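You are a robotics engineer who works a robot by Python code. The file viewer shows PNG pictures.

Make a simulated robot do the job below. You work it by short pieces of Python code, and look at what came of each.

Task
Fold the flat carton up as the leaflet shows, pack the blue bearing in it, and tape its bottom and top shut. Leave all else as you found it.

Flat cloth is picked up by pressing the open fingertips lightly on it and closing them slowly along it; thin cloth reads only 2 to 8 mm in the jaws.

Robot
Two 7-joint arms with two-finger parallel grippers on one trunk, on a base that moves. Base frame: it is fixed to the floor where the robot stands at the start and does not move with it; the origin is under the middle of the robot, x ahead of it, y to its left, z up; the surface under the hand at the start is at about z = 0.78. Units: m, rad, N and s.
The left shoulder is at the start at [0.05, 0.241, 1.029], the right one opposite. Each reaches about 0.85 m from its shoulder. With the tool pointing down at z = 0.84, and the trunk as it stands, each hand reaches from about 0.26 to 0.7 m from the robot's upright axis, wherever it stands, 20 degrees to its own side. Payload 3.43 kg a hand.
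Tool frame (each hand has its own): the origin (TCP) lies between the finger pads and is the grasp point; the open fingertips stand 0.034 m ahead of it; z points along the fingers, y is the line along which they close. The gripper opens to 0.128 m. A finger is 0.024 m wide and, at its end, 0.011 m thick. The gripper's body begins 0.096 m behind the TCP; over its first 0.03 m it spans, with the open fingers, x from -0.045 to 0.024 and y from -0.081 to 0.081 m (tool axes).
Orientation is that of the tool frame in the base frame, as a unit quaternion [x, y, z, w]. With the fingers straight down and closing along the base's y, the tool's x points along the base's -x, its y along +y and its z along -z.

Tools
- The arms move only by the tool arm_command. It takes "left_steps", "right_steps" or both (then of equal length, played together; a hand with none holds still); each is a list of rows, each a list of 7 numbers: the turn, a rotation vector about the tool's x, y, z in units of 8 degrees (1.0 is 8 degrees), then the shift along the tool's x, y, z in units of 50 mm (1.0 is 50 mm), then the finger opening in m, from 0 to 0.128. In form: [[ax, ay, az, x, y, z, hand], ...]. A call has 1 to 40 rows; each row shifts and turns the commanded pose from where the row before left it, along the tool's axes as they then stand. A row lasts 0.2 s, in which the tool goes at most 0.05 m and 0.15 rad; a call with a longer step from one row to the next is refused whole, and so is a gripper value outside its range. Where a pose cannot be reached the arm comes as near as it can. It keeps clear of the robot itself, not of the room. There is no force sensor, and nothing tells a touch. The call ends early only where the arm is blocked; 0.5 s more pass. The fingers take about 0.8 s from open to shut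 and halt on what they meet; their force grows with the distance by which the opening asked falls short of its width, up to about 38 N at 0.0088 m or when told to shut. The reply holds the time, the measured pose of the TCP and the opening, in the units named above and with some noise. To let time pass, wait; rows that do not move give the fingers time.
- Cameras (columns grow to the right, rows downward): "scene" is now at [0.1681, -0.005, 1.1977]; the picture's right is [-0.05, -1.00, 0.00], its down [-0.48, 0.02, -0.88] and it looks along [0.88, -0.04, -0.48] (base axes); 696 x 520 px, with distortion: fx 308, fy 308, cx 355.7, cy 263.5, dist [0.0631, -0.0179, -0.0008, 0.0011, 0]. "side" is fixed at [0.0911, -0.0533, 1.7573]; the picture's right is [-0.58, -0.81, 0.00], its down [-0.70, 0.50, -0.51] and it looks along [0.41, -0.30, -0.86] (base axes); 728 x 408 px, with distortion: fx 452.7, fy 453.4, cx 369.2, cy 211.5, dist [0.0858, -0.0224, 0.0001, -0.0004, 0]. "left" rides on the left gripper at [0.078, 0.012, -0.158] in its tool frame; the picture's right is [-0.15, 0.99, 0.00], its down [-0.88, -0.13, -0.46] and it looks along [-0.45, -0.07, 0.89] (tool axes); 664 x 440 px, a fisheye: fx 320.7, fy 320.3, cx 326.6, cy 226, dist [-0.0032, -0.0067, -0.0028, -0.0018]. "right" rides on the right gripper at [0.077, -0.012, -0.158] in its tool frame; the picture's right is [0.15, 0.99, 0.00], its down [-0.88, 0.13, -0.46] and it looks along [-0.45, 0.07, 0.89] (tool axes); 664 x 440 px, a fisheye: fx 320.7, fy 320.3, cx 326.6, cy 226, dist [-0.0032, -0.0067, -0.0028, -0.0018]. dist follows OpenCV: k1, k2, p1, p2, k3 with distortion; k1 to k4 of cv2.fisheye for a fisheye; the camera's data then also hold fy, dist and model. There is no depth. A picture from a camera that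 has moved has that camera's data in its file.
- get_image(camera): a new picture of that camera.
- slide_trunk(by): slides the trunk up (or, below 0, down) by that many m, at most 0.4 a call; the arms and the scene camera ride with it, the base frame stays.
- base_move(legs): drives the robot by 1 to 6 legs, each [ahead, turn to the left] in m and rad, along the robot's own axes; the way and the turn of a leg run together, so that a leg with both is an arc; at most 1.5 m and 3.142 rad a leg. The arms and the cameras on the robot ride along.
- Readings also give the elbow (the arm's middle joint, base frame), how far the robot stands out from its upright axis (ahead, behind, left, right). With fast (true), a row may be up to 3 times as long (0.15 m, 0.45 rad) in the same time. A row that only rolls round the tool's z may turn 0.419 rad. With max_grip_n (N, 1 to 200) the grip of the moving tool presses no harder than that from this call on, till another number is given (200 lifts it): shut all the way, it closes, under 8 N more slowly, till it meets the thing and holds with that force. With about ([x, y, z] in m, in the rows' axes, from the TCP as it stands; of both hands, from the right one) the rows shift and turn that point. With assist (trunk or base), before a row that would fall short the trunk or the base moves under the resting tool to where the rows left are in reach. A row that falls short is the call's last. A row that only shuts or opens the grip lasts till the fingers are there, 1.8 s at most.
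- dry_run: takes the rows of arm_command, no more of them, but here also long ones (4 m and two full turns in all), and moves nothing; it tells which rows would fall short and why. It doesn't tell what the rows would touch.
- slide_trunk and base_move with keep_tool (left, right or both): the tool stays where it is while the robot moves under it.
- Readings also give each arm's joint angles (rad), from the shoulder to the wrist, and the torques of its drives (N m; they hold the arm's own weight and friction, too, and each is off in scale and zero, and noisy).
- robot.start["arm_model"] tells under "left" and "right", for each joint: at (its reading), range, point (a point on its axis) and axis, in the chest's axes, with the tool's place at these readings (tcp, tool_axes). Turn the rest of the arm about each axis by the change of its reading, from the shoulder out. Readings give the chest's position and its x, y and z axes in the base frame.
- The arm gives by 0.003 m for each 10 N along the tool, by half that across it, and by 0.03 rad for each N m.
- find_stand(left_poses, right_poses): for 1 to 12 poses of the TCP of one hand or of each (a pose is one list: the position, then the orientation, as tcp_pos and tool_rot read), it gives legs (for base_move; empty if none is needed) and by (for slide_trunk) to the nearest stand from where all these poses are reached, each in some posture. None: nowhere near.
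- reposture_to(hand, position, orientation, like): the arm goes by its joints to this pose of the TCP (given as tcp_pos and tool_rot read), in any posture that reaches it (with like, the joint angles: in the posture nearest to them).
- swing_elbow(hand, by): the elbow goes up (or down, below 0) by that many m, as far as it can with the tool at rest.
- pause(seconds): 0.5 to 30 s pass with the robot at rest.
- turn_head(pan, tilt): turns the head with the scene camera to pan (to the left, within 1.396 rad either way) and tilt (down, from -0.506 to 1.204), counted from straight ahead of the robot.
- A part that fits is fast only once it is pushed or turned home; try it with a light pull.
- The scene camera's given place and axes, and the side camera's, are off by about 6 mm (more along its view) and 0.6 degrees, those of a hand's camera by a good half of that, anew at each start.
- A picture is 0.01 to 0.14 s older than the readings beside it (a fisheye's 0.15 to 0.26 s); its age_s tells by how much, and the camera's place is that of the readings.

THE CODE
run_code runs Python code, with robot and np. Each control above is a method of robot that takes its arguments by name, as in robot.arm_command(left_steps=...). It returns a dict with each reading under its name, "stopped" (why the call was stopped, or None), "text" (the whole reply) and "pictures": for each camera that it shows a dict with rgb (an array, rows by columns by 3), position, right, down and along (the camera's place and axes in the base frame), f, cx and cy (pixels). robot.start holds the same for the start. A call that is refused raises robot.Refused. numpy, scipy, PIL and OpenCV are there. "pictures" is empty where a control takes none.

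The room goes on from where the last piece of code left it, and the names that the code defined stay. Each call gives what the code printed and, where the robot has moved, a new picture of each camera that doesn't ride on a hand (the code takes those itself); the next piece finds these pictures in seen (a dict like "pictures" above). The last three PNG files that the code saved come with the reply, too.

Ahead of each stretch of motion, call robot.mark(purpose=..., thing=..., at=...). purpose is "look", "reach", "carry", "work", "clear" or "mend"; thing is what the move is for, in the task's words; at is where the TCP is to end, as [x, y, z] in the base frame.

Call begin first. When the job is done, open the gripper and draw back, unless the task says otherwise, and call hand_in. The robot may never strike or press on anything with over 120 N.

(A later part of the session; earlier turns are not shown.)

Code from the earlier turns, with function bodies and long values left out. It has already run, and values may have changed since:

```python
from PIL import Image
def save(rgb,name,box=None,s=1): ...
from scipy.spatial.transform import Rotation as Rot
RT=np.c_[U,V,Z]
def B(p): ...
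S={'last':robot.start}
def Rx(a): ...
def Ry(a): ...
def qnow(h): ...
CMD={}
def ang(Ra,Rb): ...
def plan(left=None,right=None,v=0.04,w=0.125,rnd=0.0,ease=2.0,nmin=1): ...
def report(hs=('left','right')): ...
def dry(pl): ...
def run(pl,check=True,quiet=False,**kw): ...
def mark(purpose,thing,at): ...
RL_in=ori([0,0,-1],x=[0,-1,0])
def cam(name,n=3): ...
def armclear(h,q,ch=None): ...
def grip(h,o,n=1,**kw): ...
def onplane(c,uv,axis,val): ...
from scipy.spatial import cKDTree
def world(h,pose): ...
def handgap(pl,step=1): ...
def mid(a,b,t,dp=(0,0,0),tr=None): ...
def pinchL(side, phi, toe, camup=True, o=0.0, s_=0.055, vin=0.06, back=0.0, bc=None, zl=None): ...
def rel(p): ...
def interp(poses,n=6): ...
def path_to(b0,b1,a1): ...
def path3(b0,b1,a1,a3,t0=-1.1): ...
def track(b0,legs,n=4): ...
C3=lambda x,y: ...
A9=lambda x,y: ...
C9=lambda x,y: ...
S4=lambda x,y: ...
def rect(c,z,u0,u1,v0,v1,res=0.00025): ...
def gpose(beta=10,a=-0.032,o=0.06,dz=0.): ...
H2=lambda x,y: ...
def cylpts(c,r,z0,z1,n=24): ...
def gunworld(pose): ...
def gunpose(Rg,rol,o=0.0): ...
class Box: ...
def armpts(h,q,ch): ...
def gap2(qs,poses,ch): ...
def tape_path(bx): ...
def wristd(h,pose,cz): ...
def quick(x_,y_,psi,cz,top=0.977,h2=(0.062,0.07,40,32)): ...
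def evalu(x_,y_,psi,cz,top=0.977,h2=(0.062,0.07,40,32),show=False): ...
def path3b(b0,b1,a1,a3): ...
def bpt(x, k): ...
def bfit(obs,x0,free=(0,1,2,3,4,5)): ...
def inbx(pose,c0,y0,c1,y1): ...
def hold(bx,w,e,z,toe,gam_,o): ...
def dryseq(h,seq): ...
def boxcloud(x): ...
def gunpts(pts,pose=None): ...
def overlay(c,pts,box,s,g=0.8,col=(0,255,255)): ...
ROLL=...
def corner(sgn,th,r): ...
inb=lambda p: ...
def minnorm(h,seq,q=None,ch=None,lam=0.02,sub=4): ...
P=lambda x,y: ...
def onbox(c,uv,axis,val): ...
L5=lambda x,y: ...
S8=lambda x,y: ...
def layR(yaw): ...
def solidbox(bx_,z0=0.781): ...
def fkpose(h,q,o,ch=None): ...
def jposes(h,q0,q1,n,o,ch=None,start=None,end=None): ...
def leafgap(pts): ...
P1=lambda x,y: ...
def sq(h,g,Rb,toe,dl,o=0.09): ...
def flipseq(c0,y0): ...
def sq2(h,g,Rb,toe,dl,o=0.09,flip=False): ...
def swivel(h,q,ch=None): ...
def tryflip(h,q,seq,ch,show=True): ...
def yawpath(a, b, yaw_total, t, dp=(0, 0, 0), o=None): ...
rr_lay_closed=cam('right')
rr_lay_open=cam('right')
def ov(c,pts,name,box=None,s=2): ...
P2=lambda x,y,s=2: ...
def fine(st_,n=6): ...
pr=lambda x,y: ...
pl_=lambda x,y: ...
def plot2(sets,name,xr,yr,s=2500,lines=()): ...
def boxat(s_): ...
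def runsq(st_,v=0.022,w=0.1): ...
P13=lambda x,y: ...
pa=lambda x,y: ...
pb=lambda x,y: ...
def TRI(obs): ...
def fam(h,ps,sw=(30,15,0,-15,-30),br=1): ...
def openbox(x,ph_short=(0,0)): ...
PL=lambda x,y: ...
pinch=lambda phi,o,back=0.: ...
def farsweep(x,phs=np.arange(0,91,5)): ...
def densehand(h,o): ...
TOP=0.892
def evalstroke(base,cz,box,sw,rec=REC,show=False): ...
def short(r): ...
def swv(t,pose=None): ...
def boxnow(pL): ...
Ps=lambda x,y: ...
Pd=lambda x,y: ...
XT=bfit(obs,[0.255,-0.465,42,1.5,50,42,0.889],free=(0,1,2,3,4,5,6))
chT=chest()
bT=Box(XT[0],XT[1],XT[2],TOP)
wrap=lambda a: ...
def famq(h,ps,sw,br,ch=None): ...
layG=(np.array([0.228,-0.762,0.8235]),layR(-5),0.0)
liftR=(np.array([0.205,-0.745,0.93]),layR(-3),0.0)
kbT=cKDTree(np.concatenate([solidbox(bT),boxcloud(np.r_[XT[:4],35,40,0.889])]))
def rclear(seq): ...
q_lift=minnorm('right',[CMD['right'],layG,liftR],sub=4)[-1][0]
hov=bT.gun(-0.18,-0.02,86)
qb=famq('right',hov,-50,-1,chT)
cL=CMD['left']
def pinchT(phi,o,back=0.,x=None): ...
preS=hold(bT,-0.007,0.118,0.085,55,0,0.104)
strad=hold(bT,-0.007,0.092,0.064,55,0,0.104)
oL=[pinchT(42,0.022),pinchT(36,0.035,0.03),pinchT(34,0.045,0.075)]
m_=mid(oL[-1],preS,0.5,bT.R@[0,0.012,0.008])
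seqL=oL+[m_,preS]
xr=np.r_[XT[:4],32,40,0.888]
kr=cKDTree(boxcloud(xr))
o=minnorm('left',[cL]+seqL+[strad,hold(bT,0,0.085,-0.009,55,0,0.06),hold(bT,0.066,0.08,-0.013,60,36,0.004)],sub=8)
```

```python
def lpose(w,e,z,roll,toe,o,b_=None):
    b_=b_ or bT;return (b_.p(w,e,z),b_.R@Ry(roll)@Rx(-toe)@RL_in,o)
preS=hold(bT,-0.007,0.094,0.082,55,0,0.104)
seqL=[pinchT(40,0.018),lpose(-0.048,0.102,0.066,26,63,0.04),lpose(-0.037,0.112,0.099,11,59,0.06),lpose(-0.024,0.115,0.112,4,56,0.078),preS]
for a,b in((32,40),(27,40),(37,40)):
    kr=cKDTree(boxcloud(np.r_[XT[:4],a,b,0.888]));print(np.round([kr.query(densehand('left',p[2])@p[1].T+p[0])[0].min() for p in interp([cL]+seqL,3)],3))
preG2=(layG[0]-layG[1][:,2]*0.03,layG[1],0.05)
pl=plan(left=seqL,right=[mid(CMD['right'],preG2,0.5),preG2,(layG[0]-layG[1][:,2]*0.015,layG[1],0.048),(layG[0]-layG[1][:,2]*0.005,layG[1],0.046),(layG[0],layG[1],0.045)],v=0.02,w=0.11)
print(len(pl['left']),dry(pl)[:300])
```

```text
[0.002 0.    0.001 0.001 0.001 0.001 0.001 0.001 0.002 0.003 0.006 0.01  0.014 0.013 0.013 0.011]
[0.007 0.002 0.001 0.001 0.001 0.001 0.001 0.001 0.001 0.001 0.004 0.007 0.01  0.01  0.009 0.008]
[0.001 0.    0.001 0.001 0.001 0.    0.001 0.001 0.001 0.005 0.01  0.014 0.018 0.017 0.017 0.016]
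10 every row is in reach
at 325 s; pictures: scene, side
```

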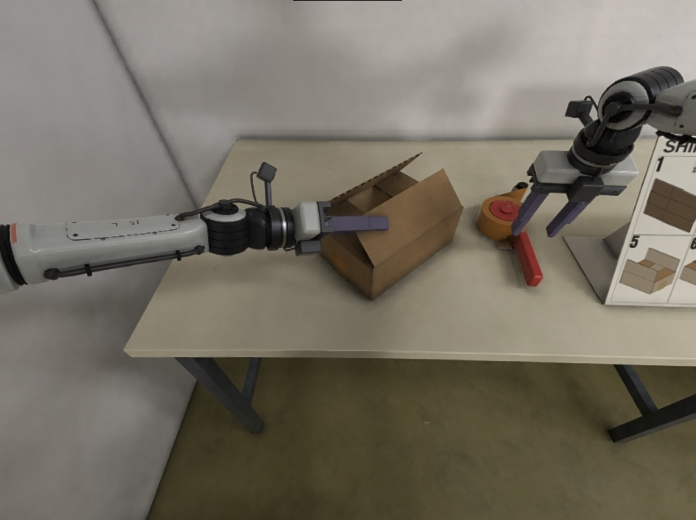

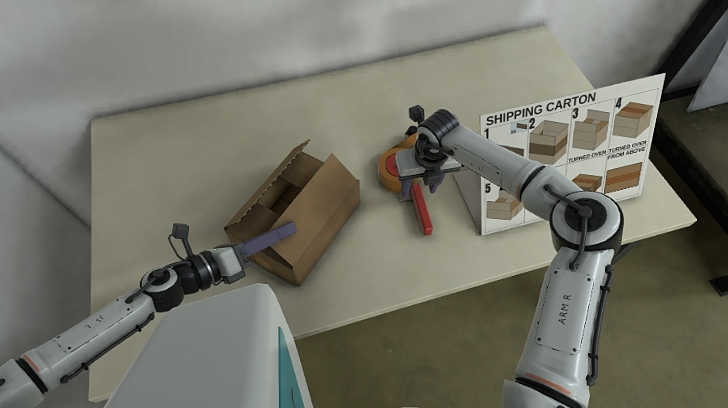

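```python
def inner(p):
    P_=densehand('left',p[2]);P_=P_[(P_[:,1]<-p[2]/2+1e-6)&(P_[:,2]>-0.097)];return P_@p[1].T+p[0]
print((bT.R.T@(inner(seqL[1]).mean(0)-bT.c)))
seqL=[pinchT(41,0.018),lpose(-0.05,0.102,0.066,26,63,0.046),lpose(-0.039,0.112,0.099,11,59,0.064),lpose(-0.025,0.115,0.112,4,56,0.08),preS]
for a,b in((32,40),(37,40)):
    kr=cKDTree(boxcloud(np.r_[XT[:4],a,b,0.888]));print(np.round([kr.query(inner(p))[0].min() for p in interp([cL]+seqL,3)],3))
pl=plan(left=seqL,right=[mid(CMD['right'],preG2,0.5),preG2,(layG[0]-layG[1][:,2]*0.015,layG[1],0.048),(layG[0]-layG[1][:,2]*0.005,layG[1],0.046),(layG[0],layG[1],0.045)],v=0.02,w=0.1)
mark('reach','tape gun',layG[0])
run(pl)
cs=cam('scene');cl=cam('left');cr=cam('right');cd=cam('side')
pts=[bpt(np.r_[XT[:4],32,40,0.888],(k,e,w)) for k in'flt' for e in(1,-1) for w in(1,-1)]
ov(cd,pts,'s1.png',(180,60,520,300),4);ov(cl,pts,'s2.png');save(np.concatenate([rr_lay_open['rgb'],cr['rgb']],1),'s3.png',None,1.2)
```

```text
[-0.012  0.135  0.067]
[0.015 0.015 0.015 0.016 0.018 0.02  0.02  0.022 0.026 0.032 0.027 0.021 0.019 0.017 0.018 0.021]
[0.012 0.012 0.012 0.012 0.013 0.012 0.012 0.014 0.019 0.025 0.027 0.021 0.019 0.017 0.018 0.021]
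left p [ 0.171 -0.388  1.004] err mm [ 1.3 -1.8  0.6] rot [-0.6  0.4  0.1] open 0.1041 
   q [2.224, 0.394, -2.485, 1.829, -0.063, -0.086, -0.883] elbow [-0.117 -0.057  1.314] tq [13.38, -0.58, 4.74, -2.42, -0.02, -0.51, 0.13]
right p [ 0.228 -0.763  0.824] err mm [-0.2 -1.   0.1] rot [-0.1  0.2  0.2] open 0.045 
   q [1.635, 0.667, -2.079, 1.019, -1.342, 1.049, 0.419] elbow [-0.088 -0.825  1.157] tq [15.47, -1.5, 5.63, -2.11, -0.11, -0.28, 0.04]
t 327.2 chest [-0.401 -0.411  1.15 ]
at 327 s; pictures: scene, side, s1.png, s2.png, s3.png
```

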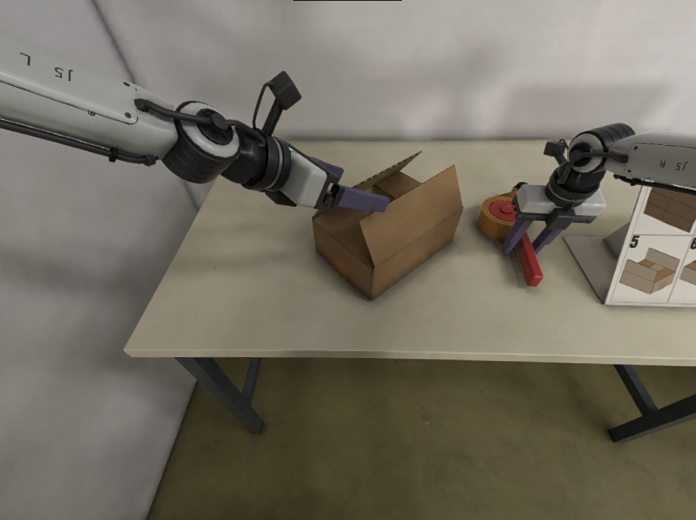

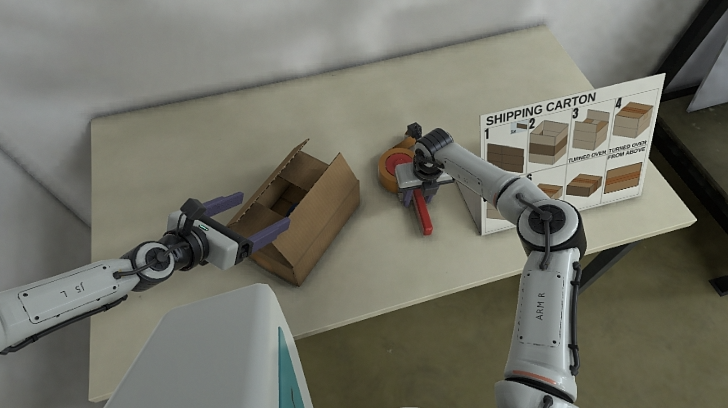

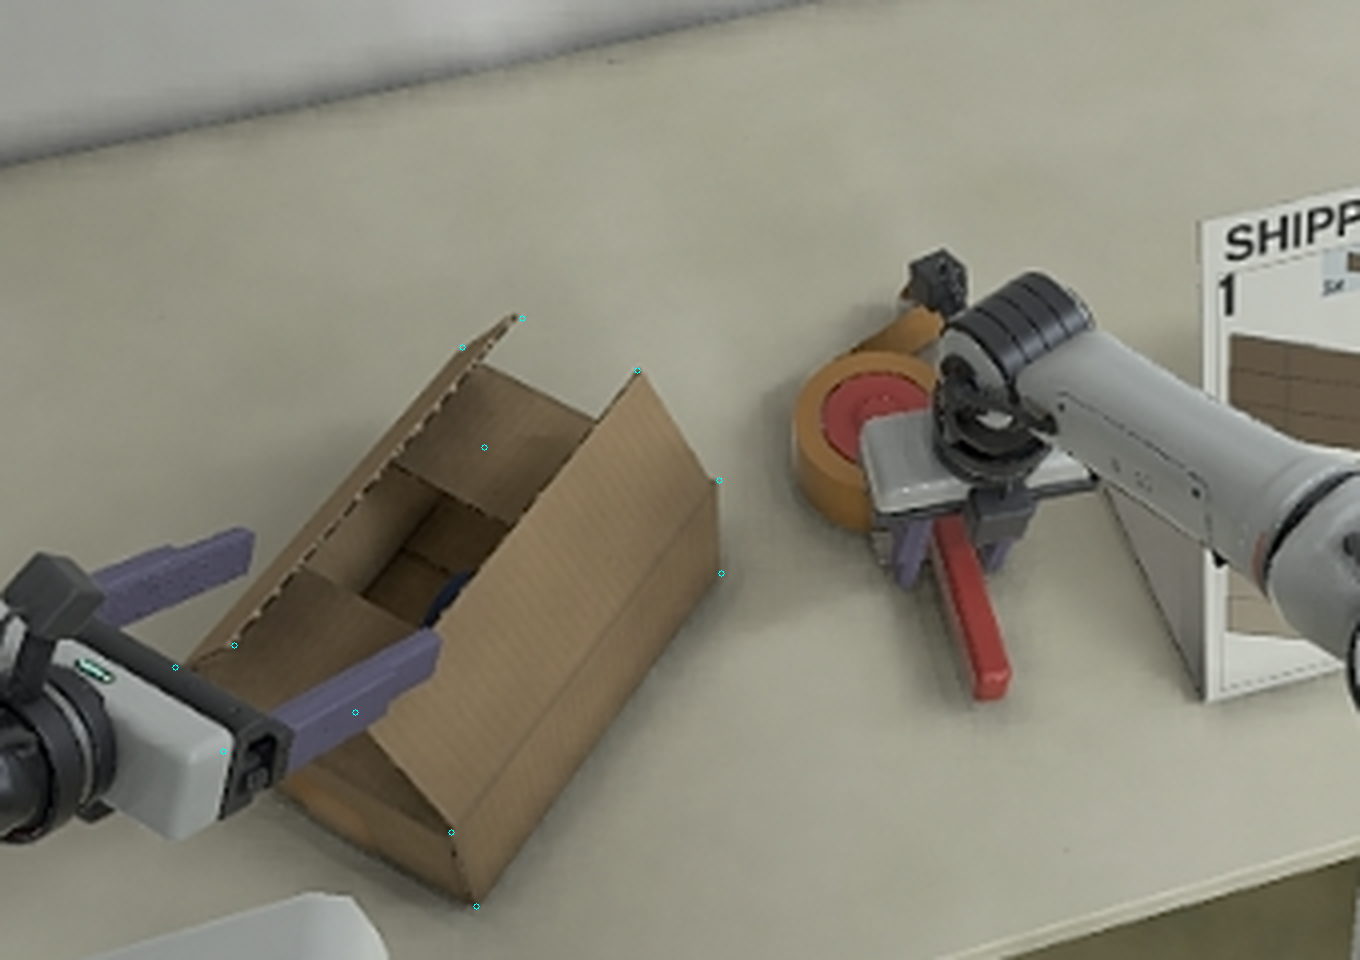

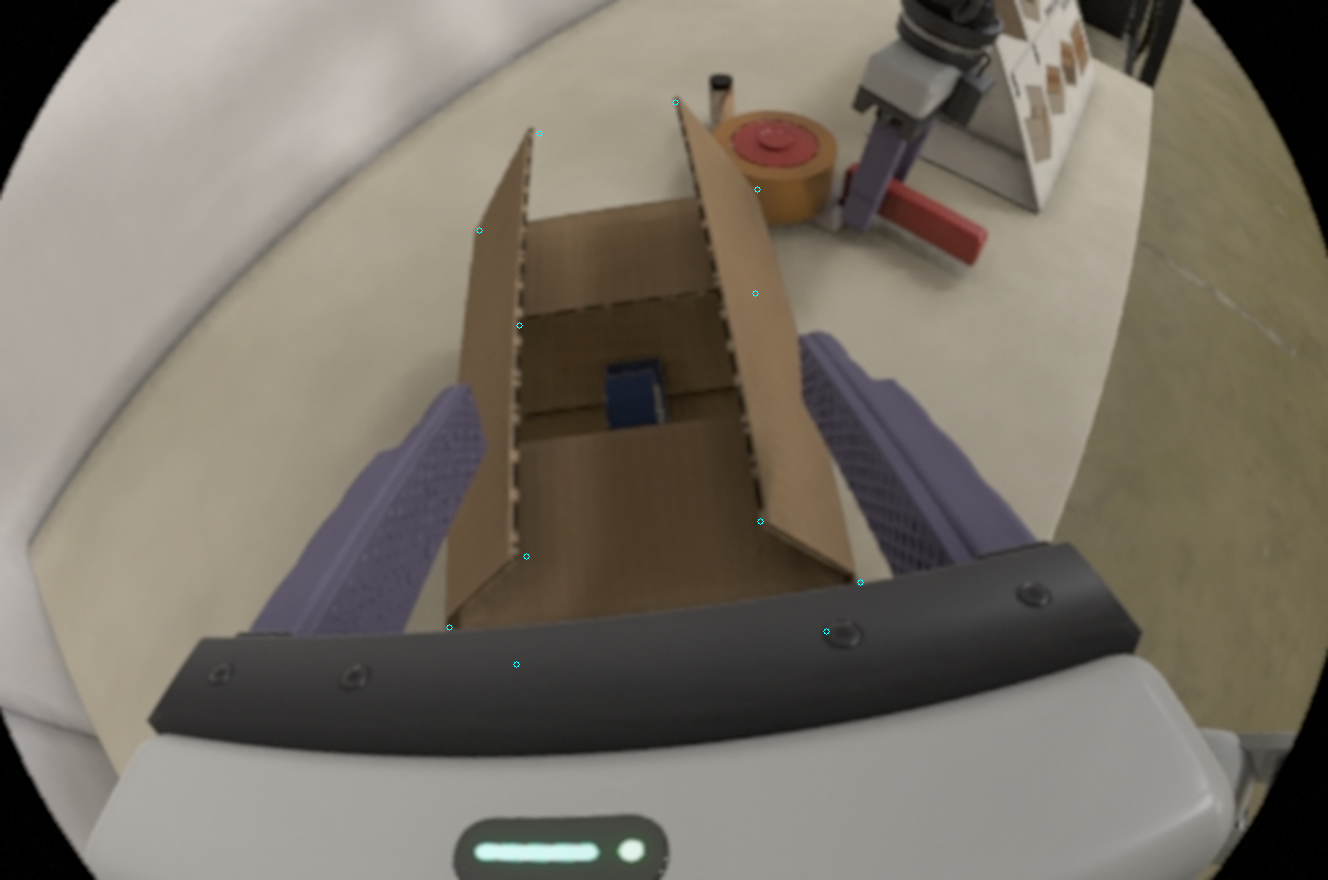

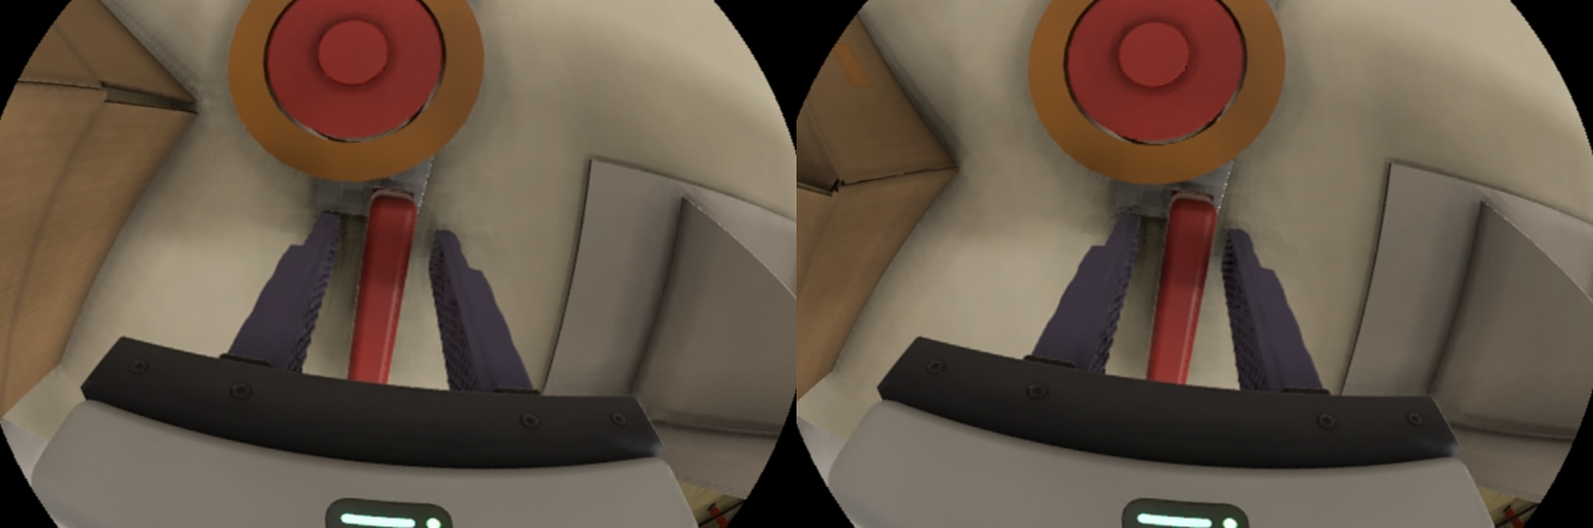

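```python
TQ_free=np.array(S['last']['left_joint torques'])
mark('reach','tape gun',layG[0])
grip('right',0.0)
rr_grasp2=cam('right')
dn=[hold(bT,-0.005,0.092,0.052,55,0,0.1),hold(bT,-0.002,0.089,0.025,55,0,0.082),hold(bT,0,0.086,0.004,55,0,0.064),hold(bT,0,0.085,-0.009,55,0,0.06)]
Ps_=bT.gun(-0.165,0.065,61)
m1=mid(liftR,Ps_,0.35,(-0.01,-0.005,0.04),0.25);m2=mid(liftR,Ps_,0.7,(-0.005,-0.01,0.035),0.62)
l0=(layG[0]+[-0.004,0.002,0.04],layG[1],0.0)
pl=plan(left=dn+[dn[-1]],right=[l0,liftR,m1,m2,Ps_],v=[0.018,0.03,0.035,0.035,0.035],w=0.115,rnd=0.3)
print(len(pl['left']),handgap(pl).min(),rclear(pl['right'][3:]))
print(np.round([(bT.R.T@(p[0]-bT.c))[2] for p in pl['left']],3))
print(dry(pl)[:300])
save(np.concatenate([rr_lay_closed['rgb'],rr_grasp2['rgb']],1),'s3.png',None,1.2)
```

```text
right p [ 0.228 -0.763  0.824] err mm [-0.2 -0.9  0.2] rot [-0.   0.1  0.2] open 0.0217 
   q [1.635, 0.667, -2.079, 1.019, -1.344, 1.047, 0.421] elbow [-0.088 -0.825  1.157] tq [15.55, -1.06, 5.13, -1.96, -0.16, -0.64, 0.01]
t 328.2 chest [-0.401 -0.411  1.15 ]
26 0.19 {'leaf': np.float64(0.046), 'box': np.float64(0.029), 'table': np.float64(0.068)}
[0.106 0.094 0.081 0.07  0.059 0.052 0.047 0.043 0.039 0.035 0.032 0.03  0.029 0.027 0.025 0.023 0.022 0.02  0.02  0.02  0.02  0.02  0.02  0.02  0.02  0.02 ]
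every row is in reach
at 328 s; pictures: scene, side, s3.png
```

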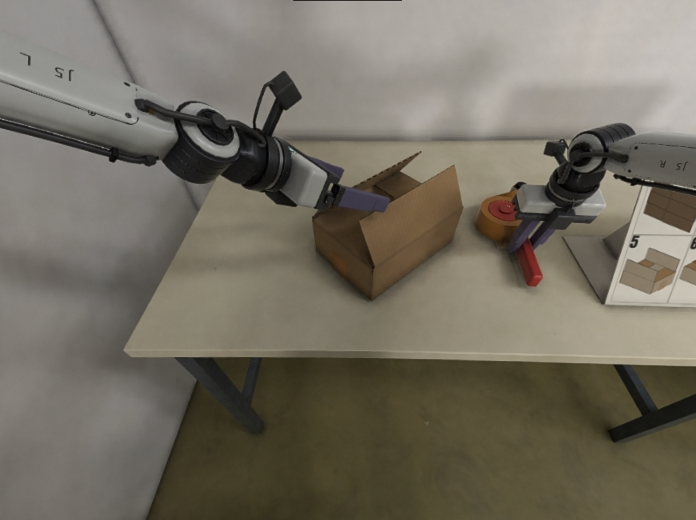

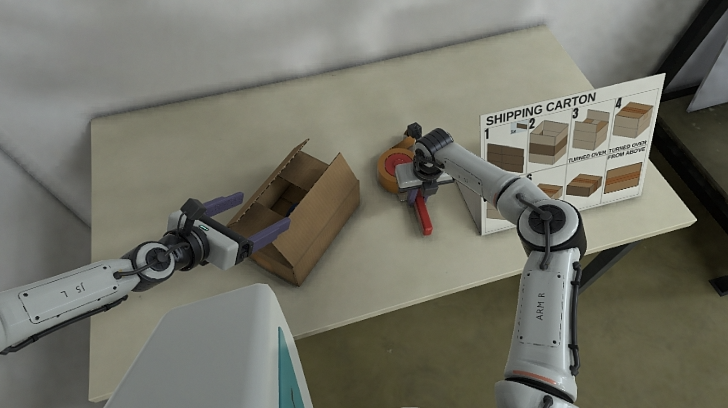

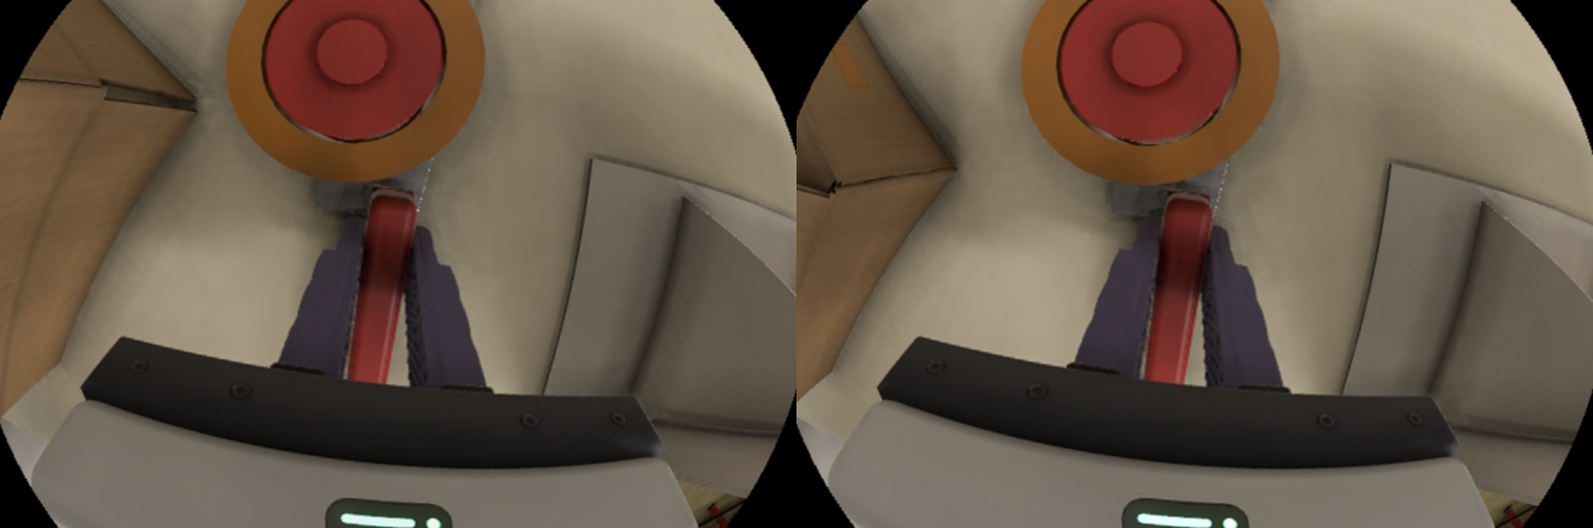

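```python
mark('carry','tape gun',Ps_[0])
run(pl)
cs=cam('scene');cl=cam('left');cr=cam('right');cd=cam('side')
pts=[bpt(np.r_[XT[:4],90,90,0.889],(k,e,w)) for k in'flt' for e in(1,-1) for w in(1,-1)]
ov(cd,pts,'s1.png',(180,60,520,300),4);ov(cl,pts,'s2.png');save(np.concatenate([rr_grasp2['rgb'],cr['rgb']],1),'s3.png',None,1.2)
print(swivel('right',qnow('right')))
```

```text
left p [ 0.184 -0.388  0.918] err mm [2.7 0.4 5.5] rot [-0.9 -0.4  0. ] open 0.06 
   q [1.93, 0.419, -2.405, 1.726, -0.197, -0.185, -0.949] elbow [-0.082 -0.052  1.235] tq [8.73, -0.8, 1.06, 0.56, 0.24, 0.75, 0.13]
right p [ 0.309 -0.548  1.141] err mm [-0.1  2.2 -1.7] rot [-0.   0.1  0.3] open 0.0217 
   q [1.927, 0.798, -2.011, 1.508, -0.625, -0.002, 1.946] elbow [-0.124 -0.855  1.221] tq [15.74, -2.64, 10.2, -3.17, -0.36, -1.62, -0.31]
t 333.9 chest [-0.401 -0.412  1.149]
17.015969803279486
at 334 s; pictures: scene, side, s1.png, s2.png, s3.png
```

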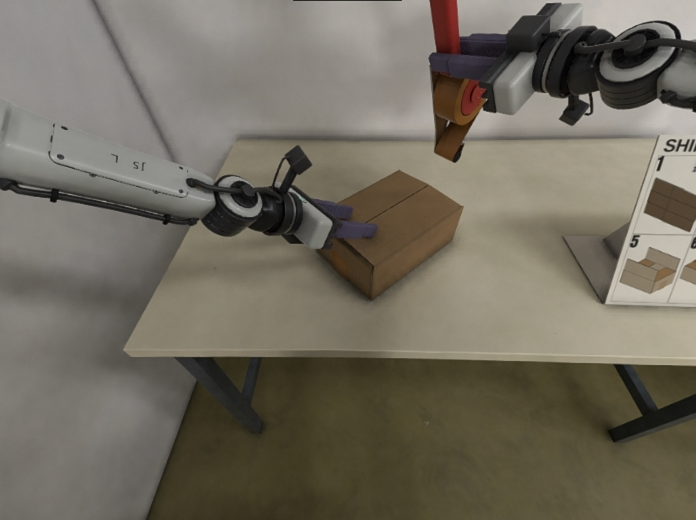

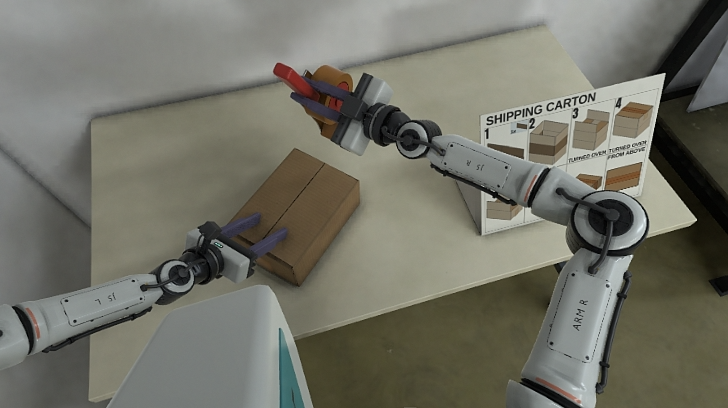

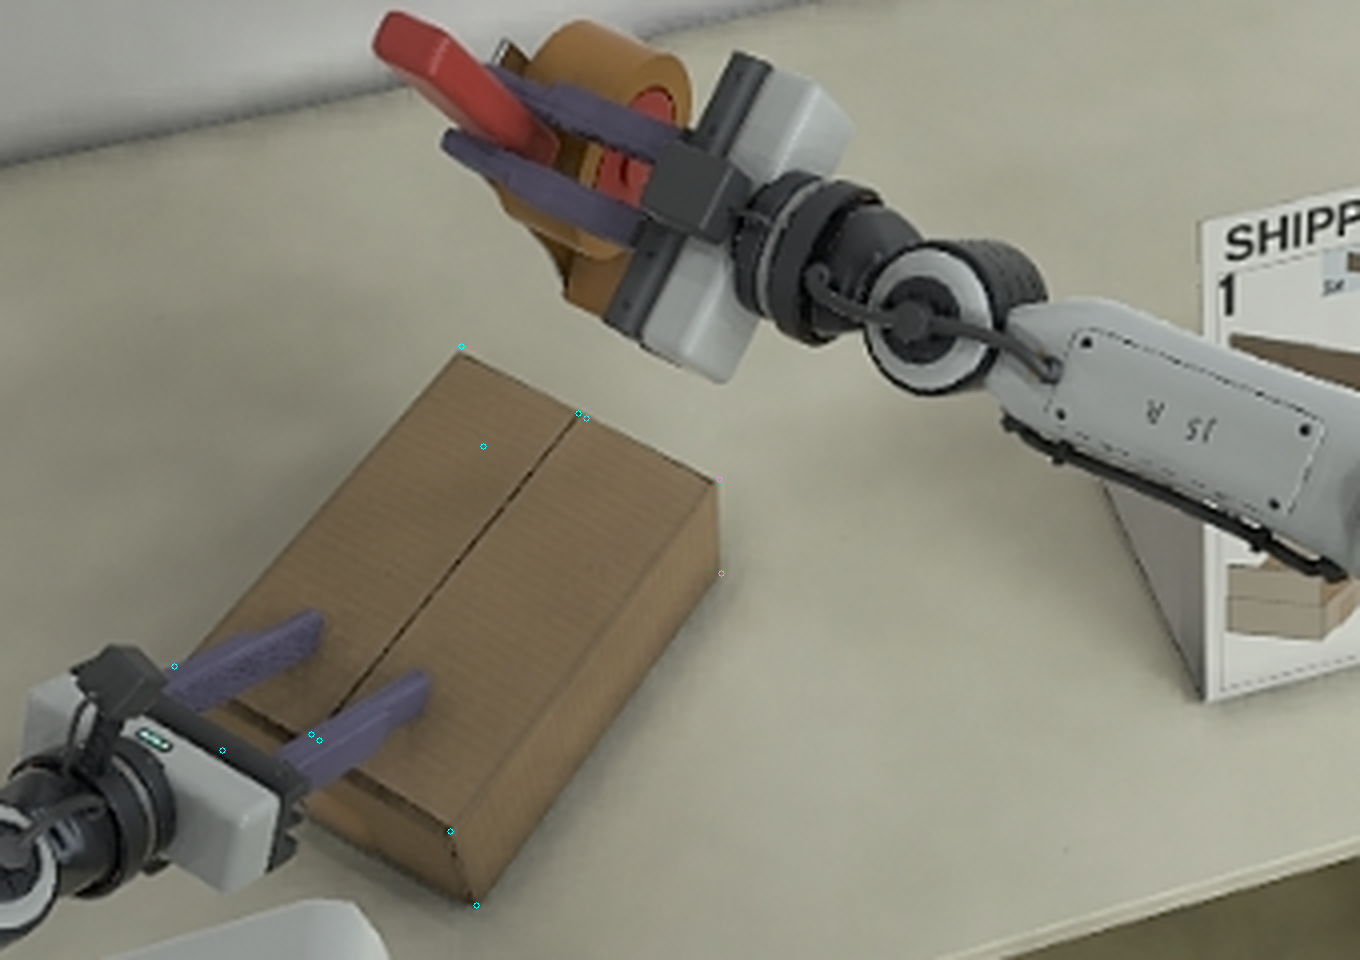

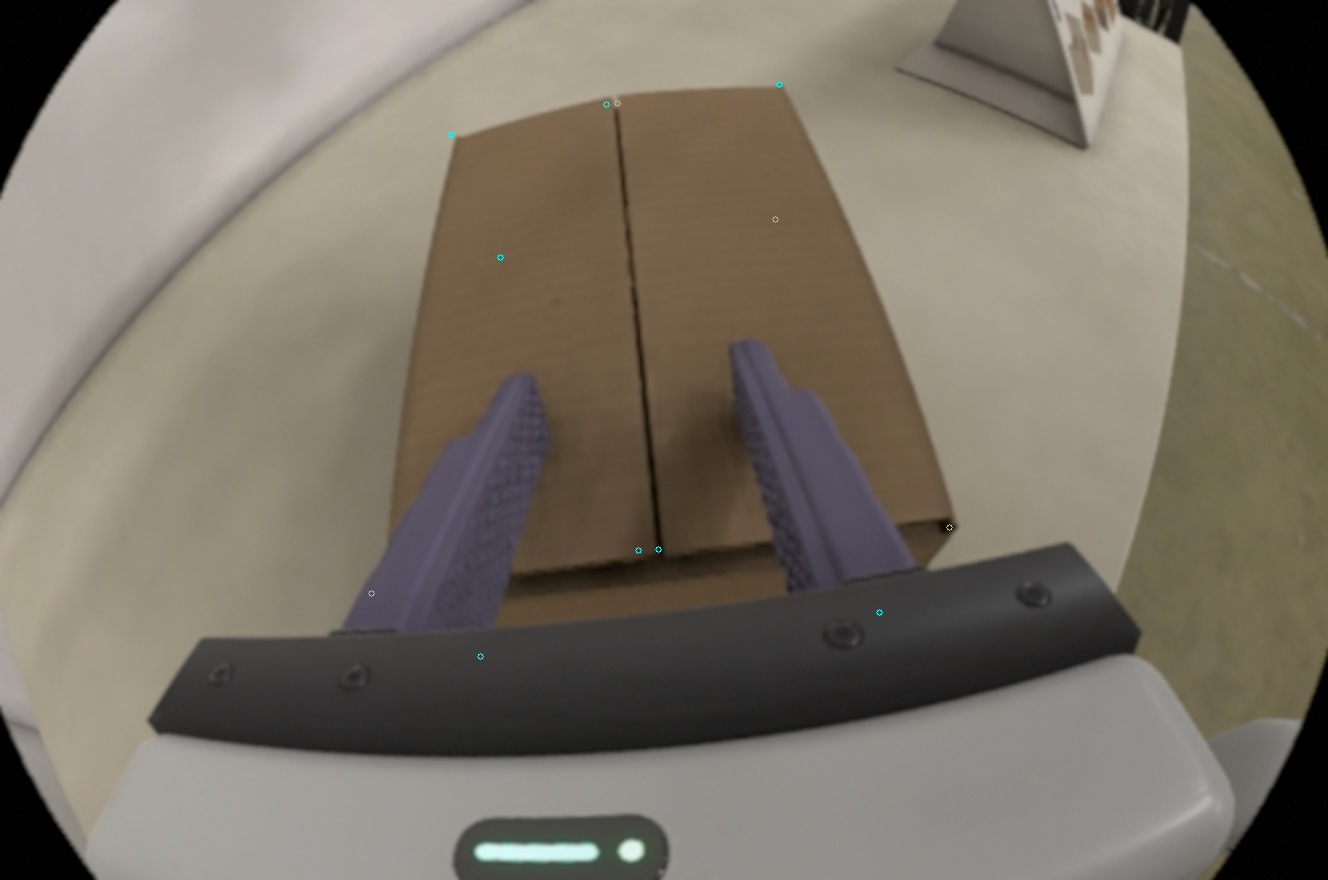

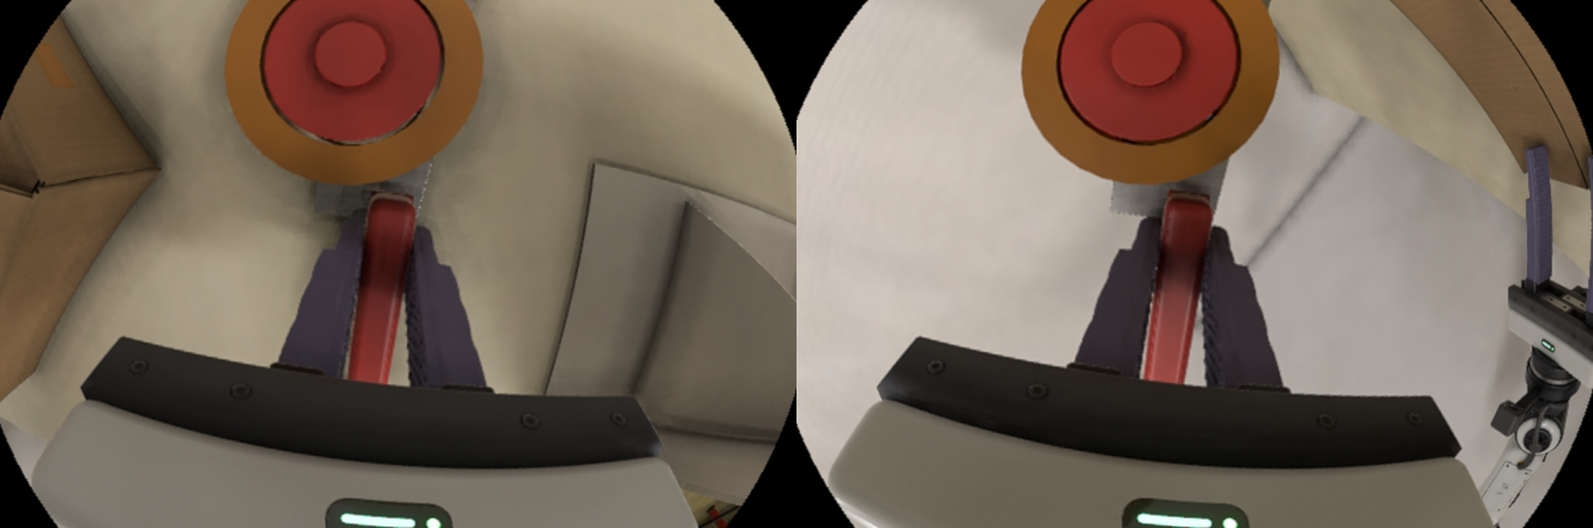

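```python
obs=[(cd,('t',1,-1),Pd(450,831)),(cd,('l',1,-1),Pd(475,904)),(cd,('t',-1,-1),Pd(717,482)),(cd,('t',-1,1),Pd(460,350)),(cl,('t',-1,1),P2(455,139)),(cl,('t',-1,-1),P2(783,87)),(cl,('t',1,-1),P2(956,527))]
XT2=bfit(obs,np.r_[XT[:4],90,90,0.889],free=(0,1,2,3,6))
for c_,uv,z in((cd,Pd(580,413),0.892),(cd,Pd(335,714),0.892),(cl,P2(616,97),0.892),(cl,P2(660,556),0.892)): print(bT.R.T@(onplane(c_,uv,2,z)-bT.c))
print('seam far end',bT.R.T@(TRI([(cd,Pd(580,413)),(cl,P2(616,97)),(cs,np.array([428.5,185.5]))])[0]-bT.c))
hov=bT.gun(-0.172,-0.03,87);qb=famq('right',hov,-50,-1,chT);qa=qnow('right');print(np.round(qb,2))
js=jposes('right',qa,qb,12,0.0);kbT=cKDTree(solidbox(bT))
print(np.round([bT.R.T@(gunpts([[0,0,0]],p)[0]-bT.c) for p in js],3).tolist());print(rclear(js),min(armclear('right',qa+(qb-qa)*t) for t in np.linspace(0,1,13)))
save(cs['rgb'],'s1.png',(300,100,500,310),6)
```

```text
box [ 0.249 -0.467 42.131  1.16  90.    90.     0.888] res [ 0.9  0.8  1.   0.9  1.1 -0.  -0.1  0.8 -0.5 -0.6 -0.2 -0.9 -0.6  0.4]
[ 0.    -0.124  0.   ]
[-0.002  0.109  0.   ]
[-0.003 -0.125  0.   ]
[-0.004  0.128  0.   ]
seam far end [-0.002 -0.122  0.001]
[ 1.07  0.51 -0.52  0.94  1.72 -0.78 -1.01]
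[[0.032, -0.177, 0.101], [0.051, -0.196, 0.129], [0.057, -0.218, 0.145], [0.054, -0.239, 0.147], [0.043, -0.256, 0.135], [0.029, -0.264, 0.111], [0.015, -0.263, 0.081], [0.002, -0.252, 0.049], [-0.007, -0.235, 0.018], [-0.01, -0.213, -0.006], [-0.008, -0.191, -0.023], [-0.001, -0.173, -0.031]]
{'leaf': np.float64(0.075), 'box': np.float64(0.032), 'table': np.float64(0.068)} 0.1254302735877701
at 334 s; pictures: s1.png
```

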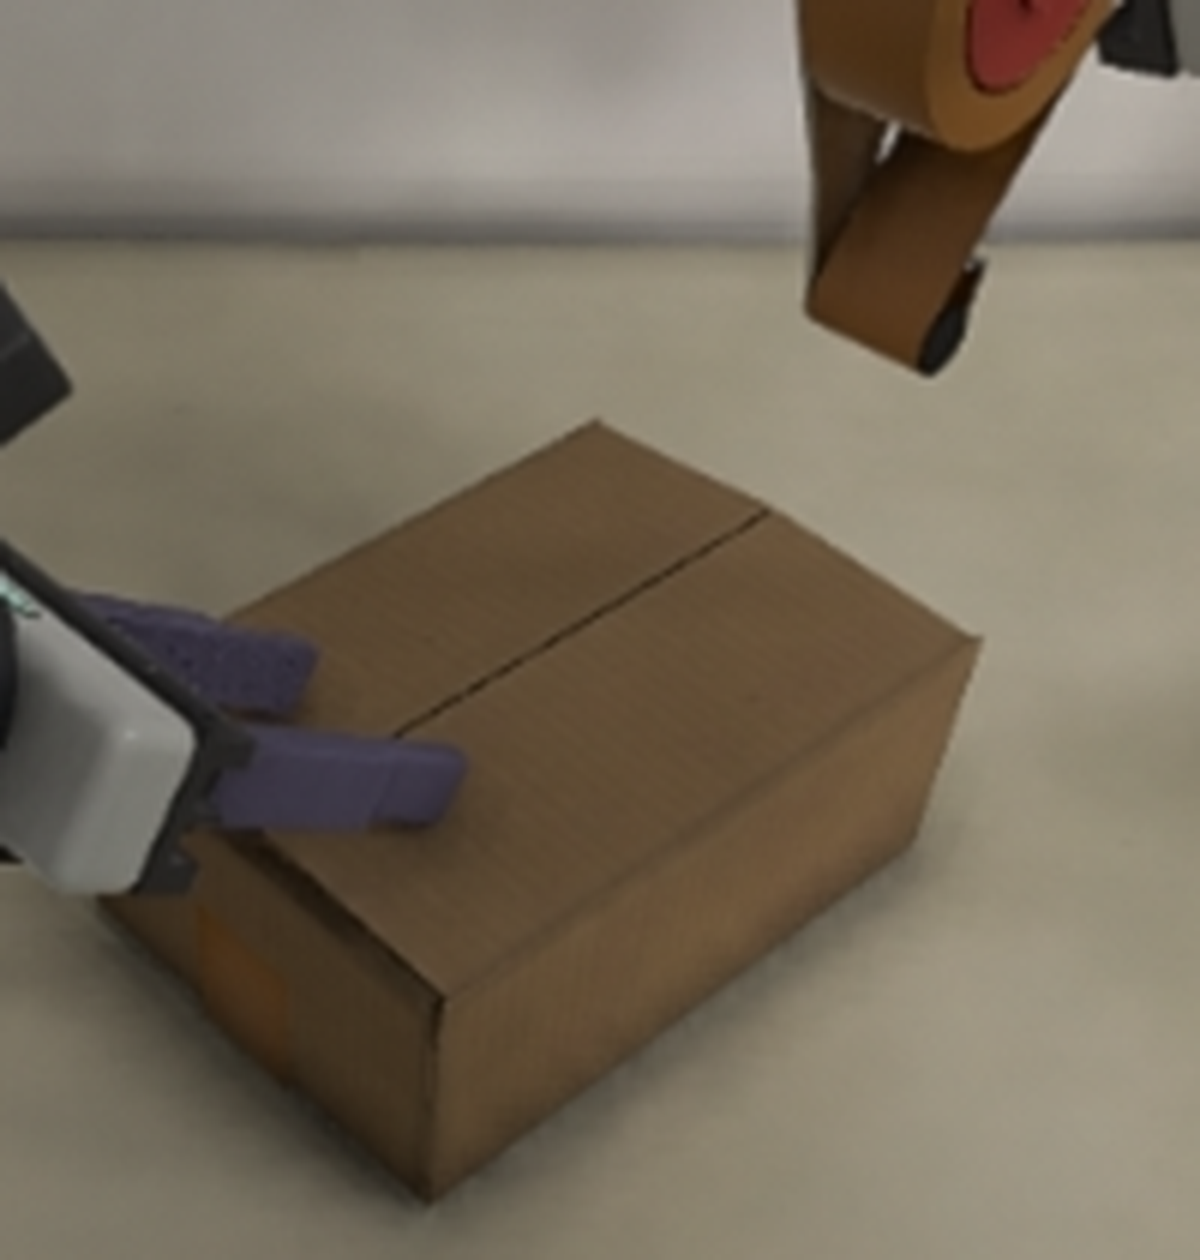

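```python
bT=Box(0.2497,-0.467,42.1,TOP)
hov=bT.gun(-0.172,-0.03,87);qb=famq('right',hov,-50,-1,chT)
quat=lambda R:[float(x) for x in Rot.from_matrix(RT@R).as_quat()]
mark('carry','tape gun',hov[0])
rd=robot.reposture_to(hand='right',position=[float(x) for x in B(hov[0])],orientation=quat(hov[1]),like=[float(x) for x in qb]);S['last']=rd;print(rd['stopped'])
CMD['right']=hov;report();print(swivel('right',qnow('right')))
inT=lambda p:bT.R.T@(np.array(p)-bT.c)
print('roller',inT(gunpts([[0,0,0]])[0]))
cs=cam('scene');cl=cam('left');cr=cam('right');cd=cam('side')
pts=[bpt(XT2,(k,e,w)) for k in'lt' for e in(1,-1) for w in(1,-1)]
gp=gunpts(ROLL)
Image.fromarray(overlay(cd,np.r_[gp,pts],(270,70,430,230),7)).save('s1.png');Image.fromarray(overlay(cl,np.r_[gp,pts],(180,0,460,160),4)).save('s2.png');ov(cr,pts,'s3.png');
```

```text
None
left p [ 0.183 -0.389  0.917] err mm [ 1.6 -0.2  4.7] rot [-0.7 -0.3  0.1] open 0.06 
   q [1.925, 0.415, -2.407, 1.728, -0.199, -0.195, -0.951] elbow [-0.086 -0.052  1.237] tq [9.26, -0.82, 1.58, 0.08, 0.21, 0.59, 0.11]
right p [ 0.37  -0.622  1.058] err mm [-0.8 -0.9 -0.2] rot [ 0.1 -0.2 -0.4] open 0.0217 
   q [1.194, 0.654, -0.951, 0.979, 2.136, -0.585, -1.091] elbow [-0.097 -0.821  1.067] tq [18.32, 1.26, 7.43, 3.39, 0.87, 1.15, -0.11]
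t 338.8 chest [-0.4   -0.412  1.151]
-27.043365422043394
roller [-0.    -0.172 -0.03 ]
at 339 s; pictures: scene, side, s1.png, s2.png, s3.png
```

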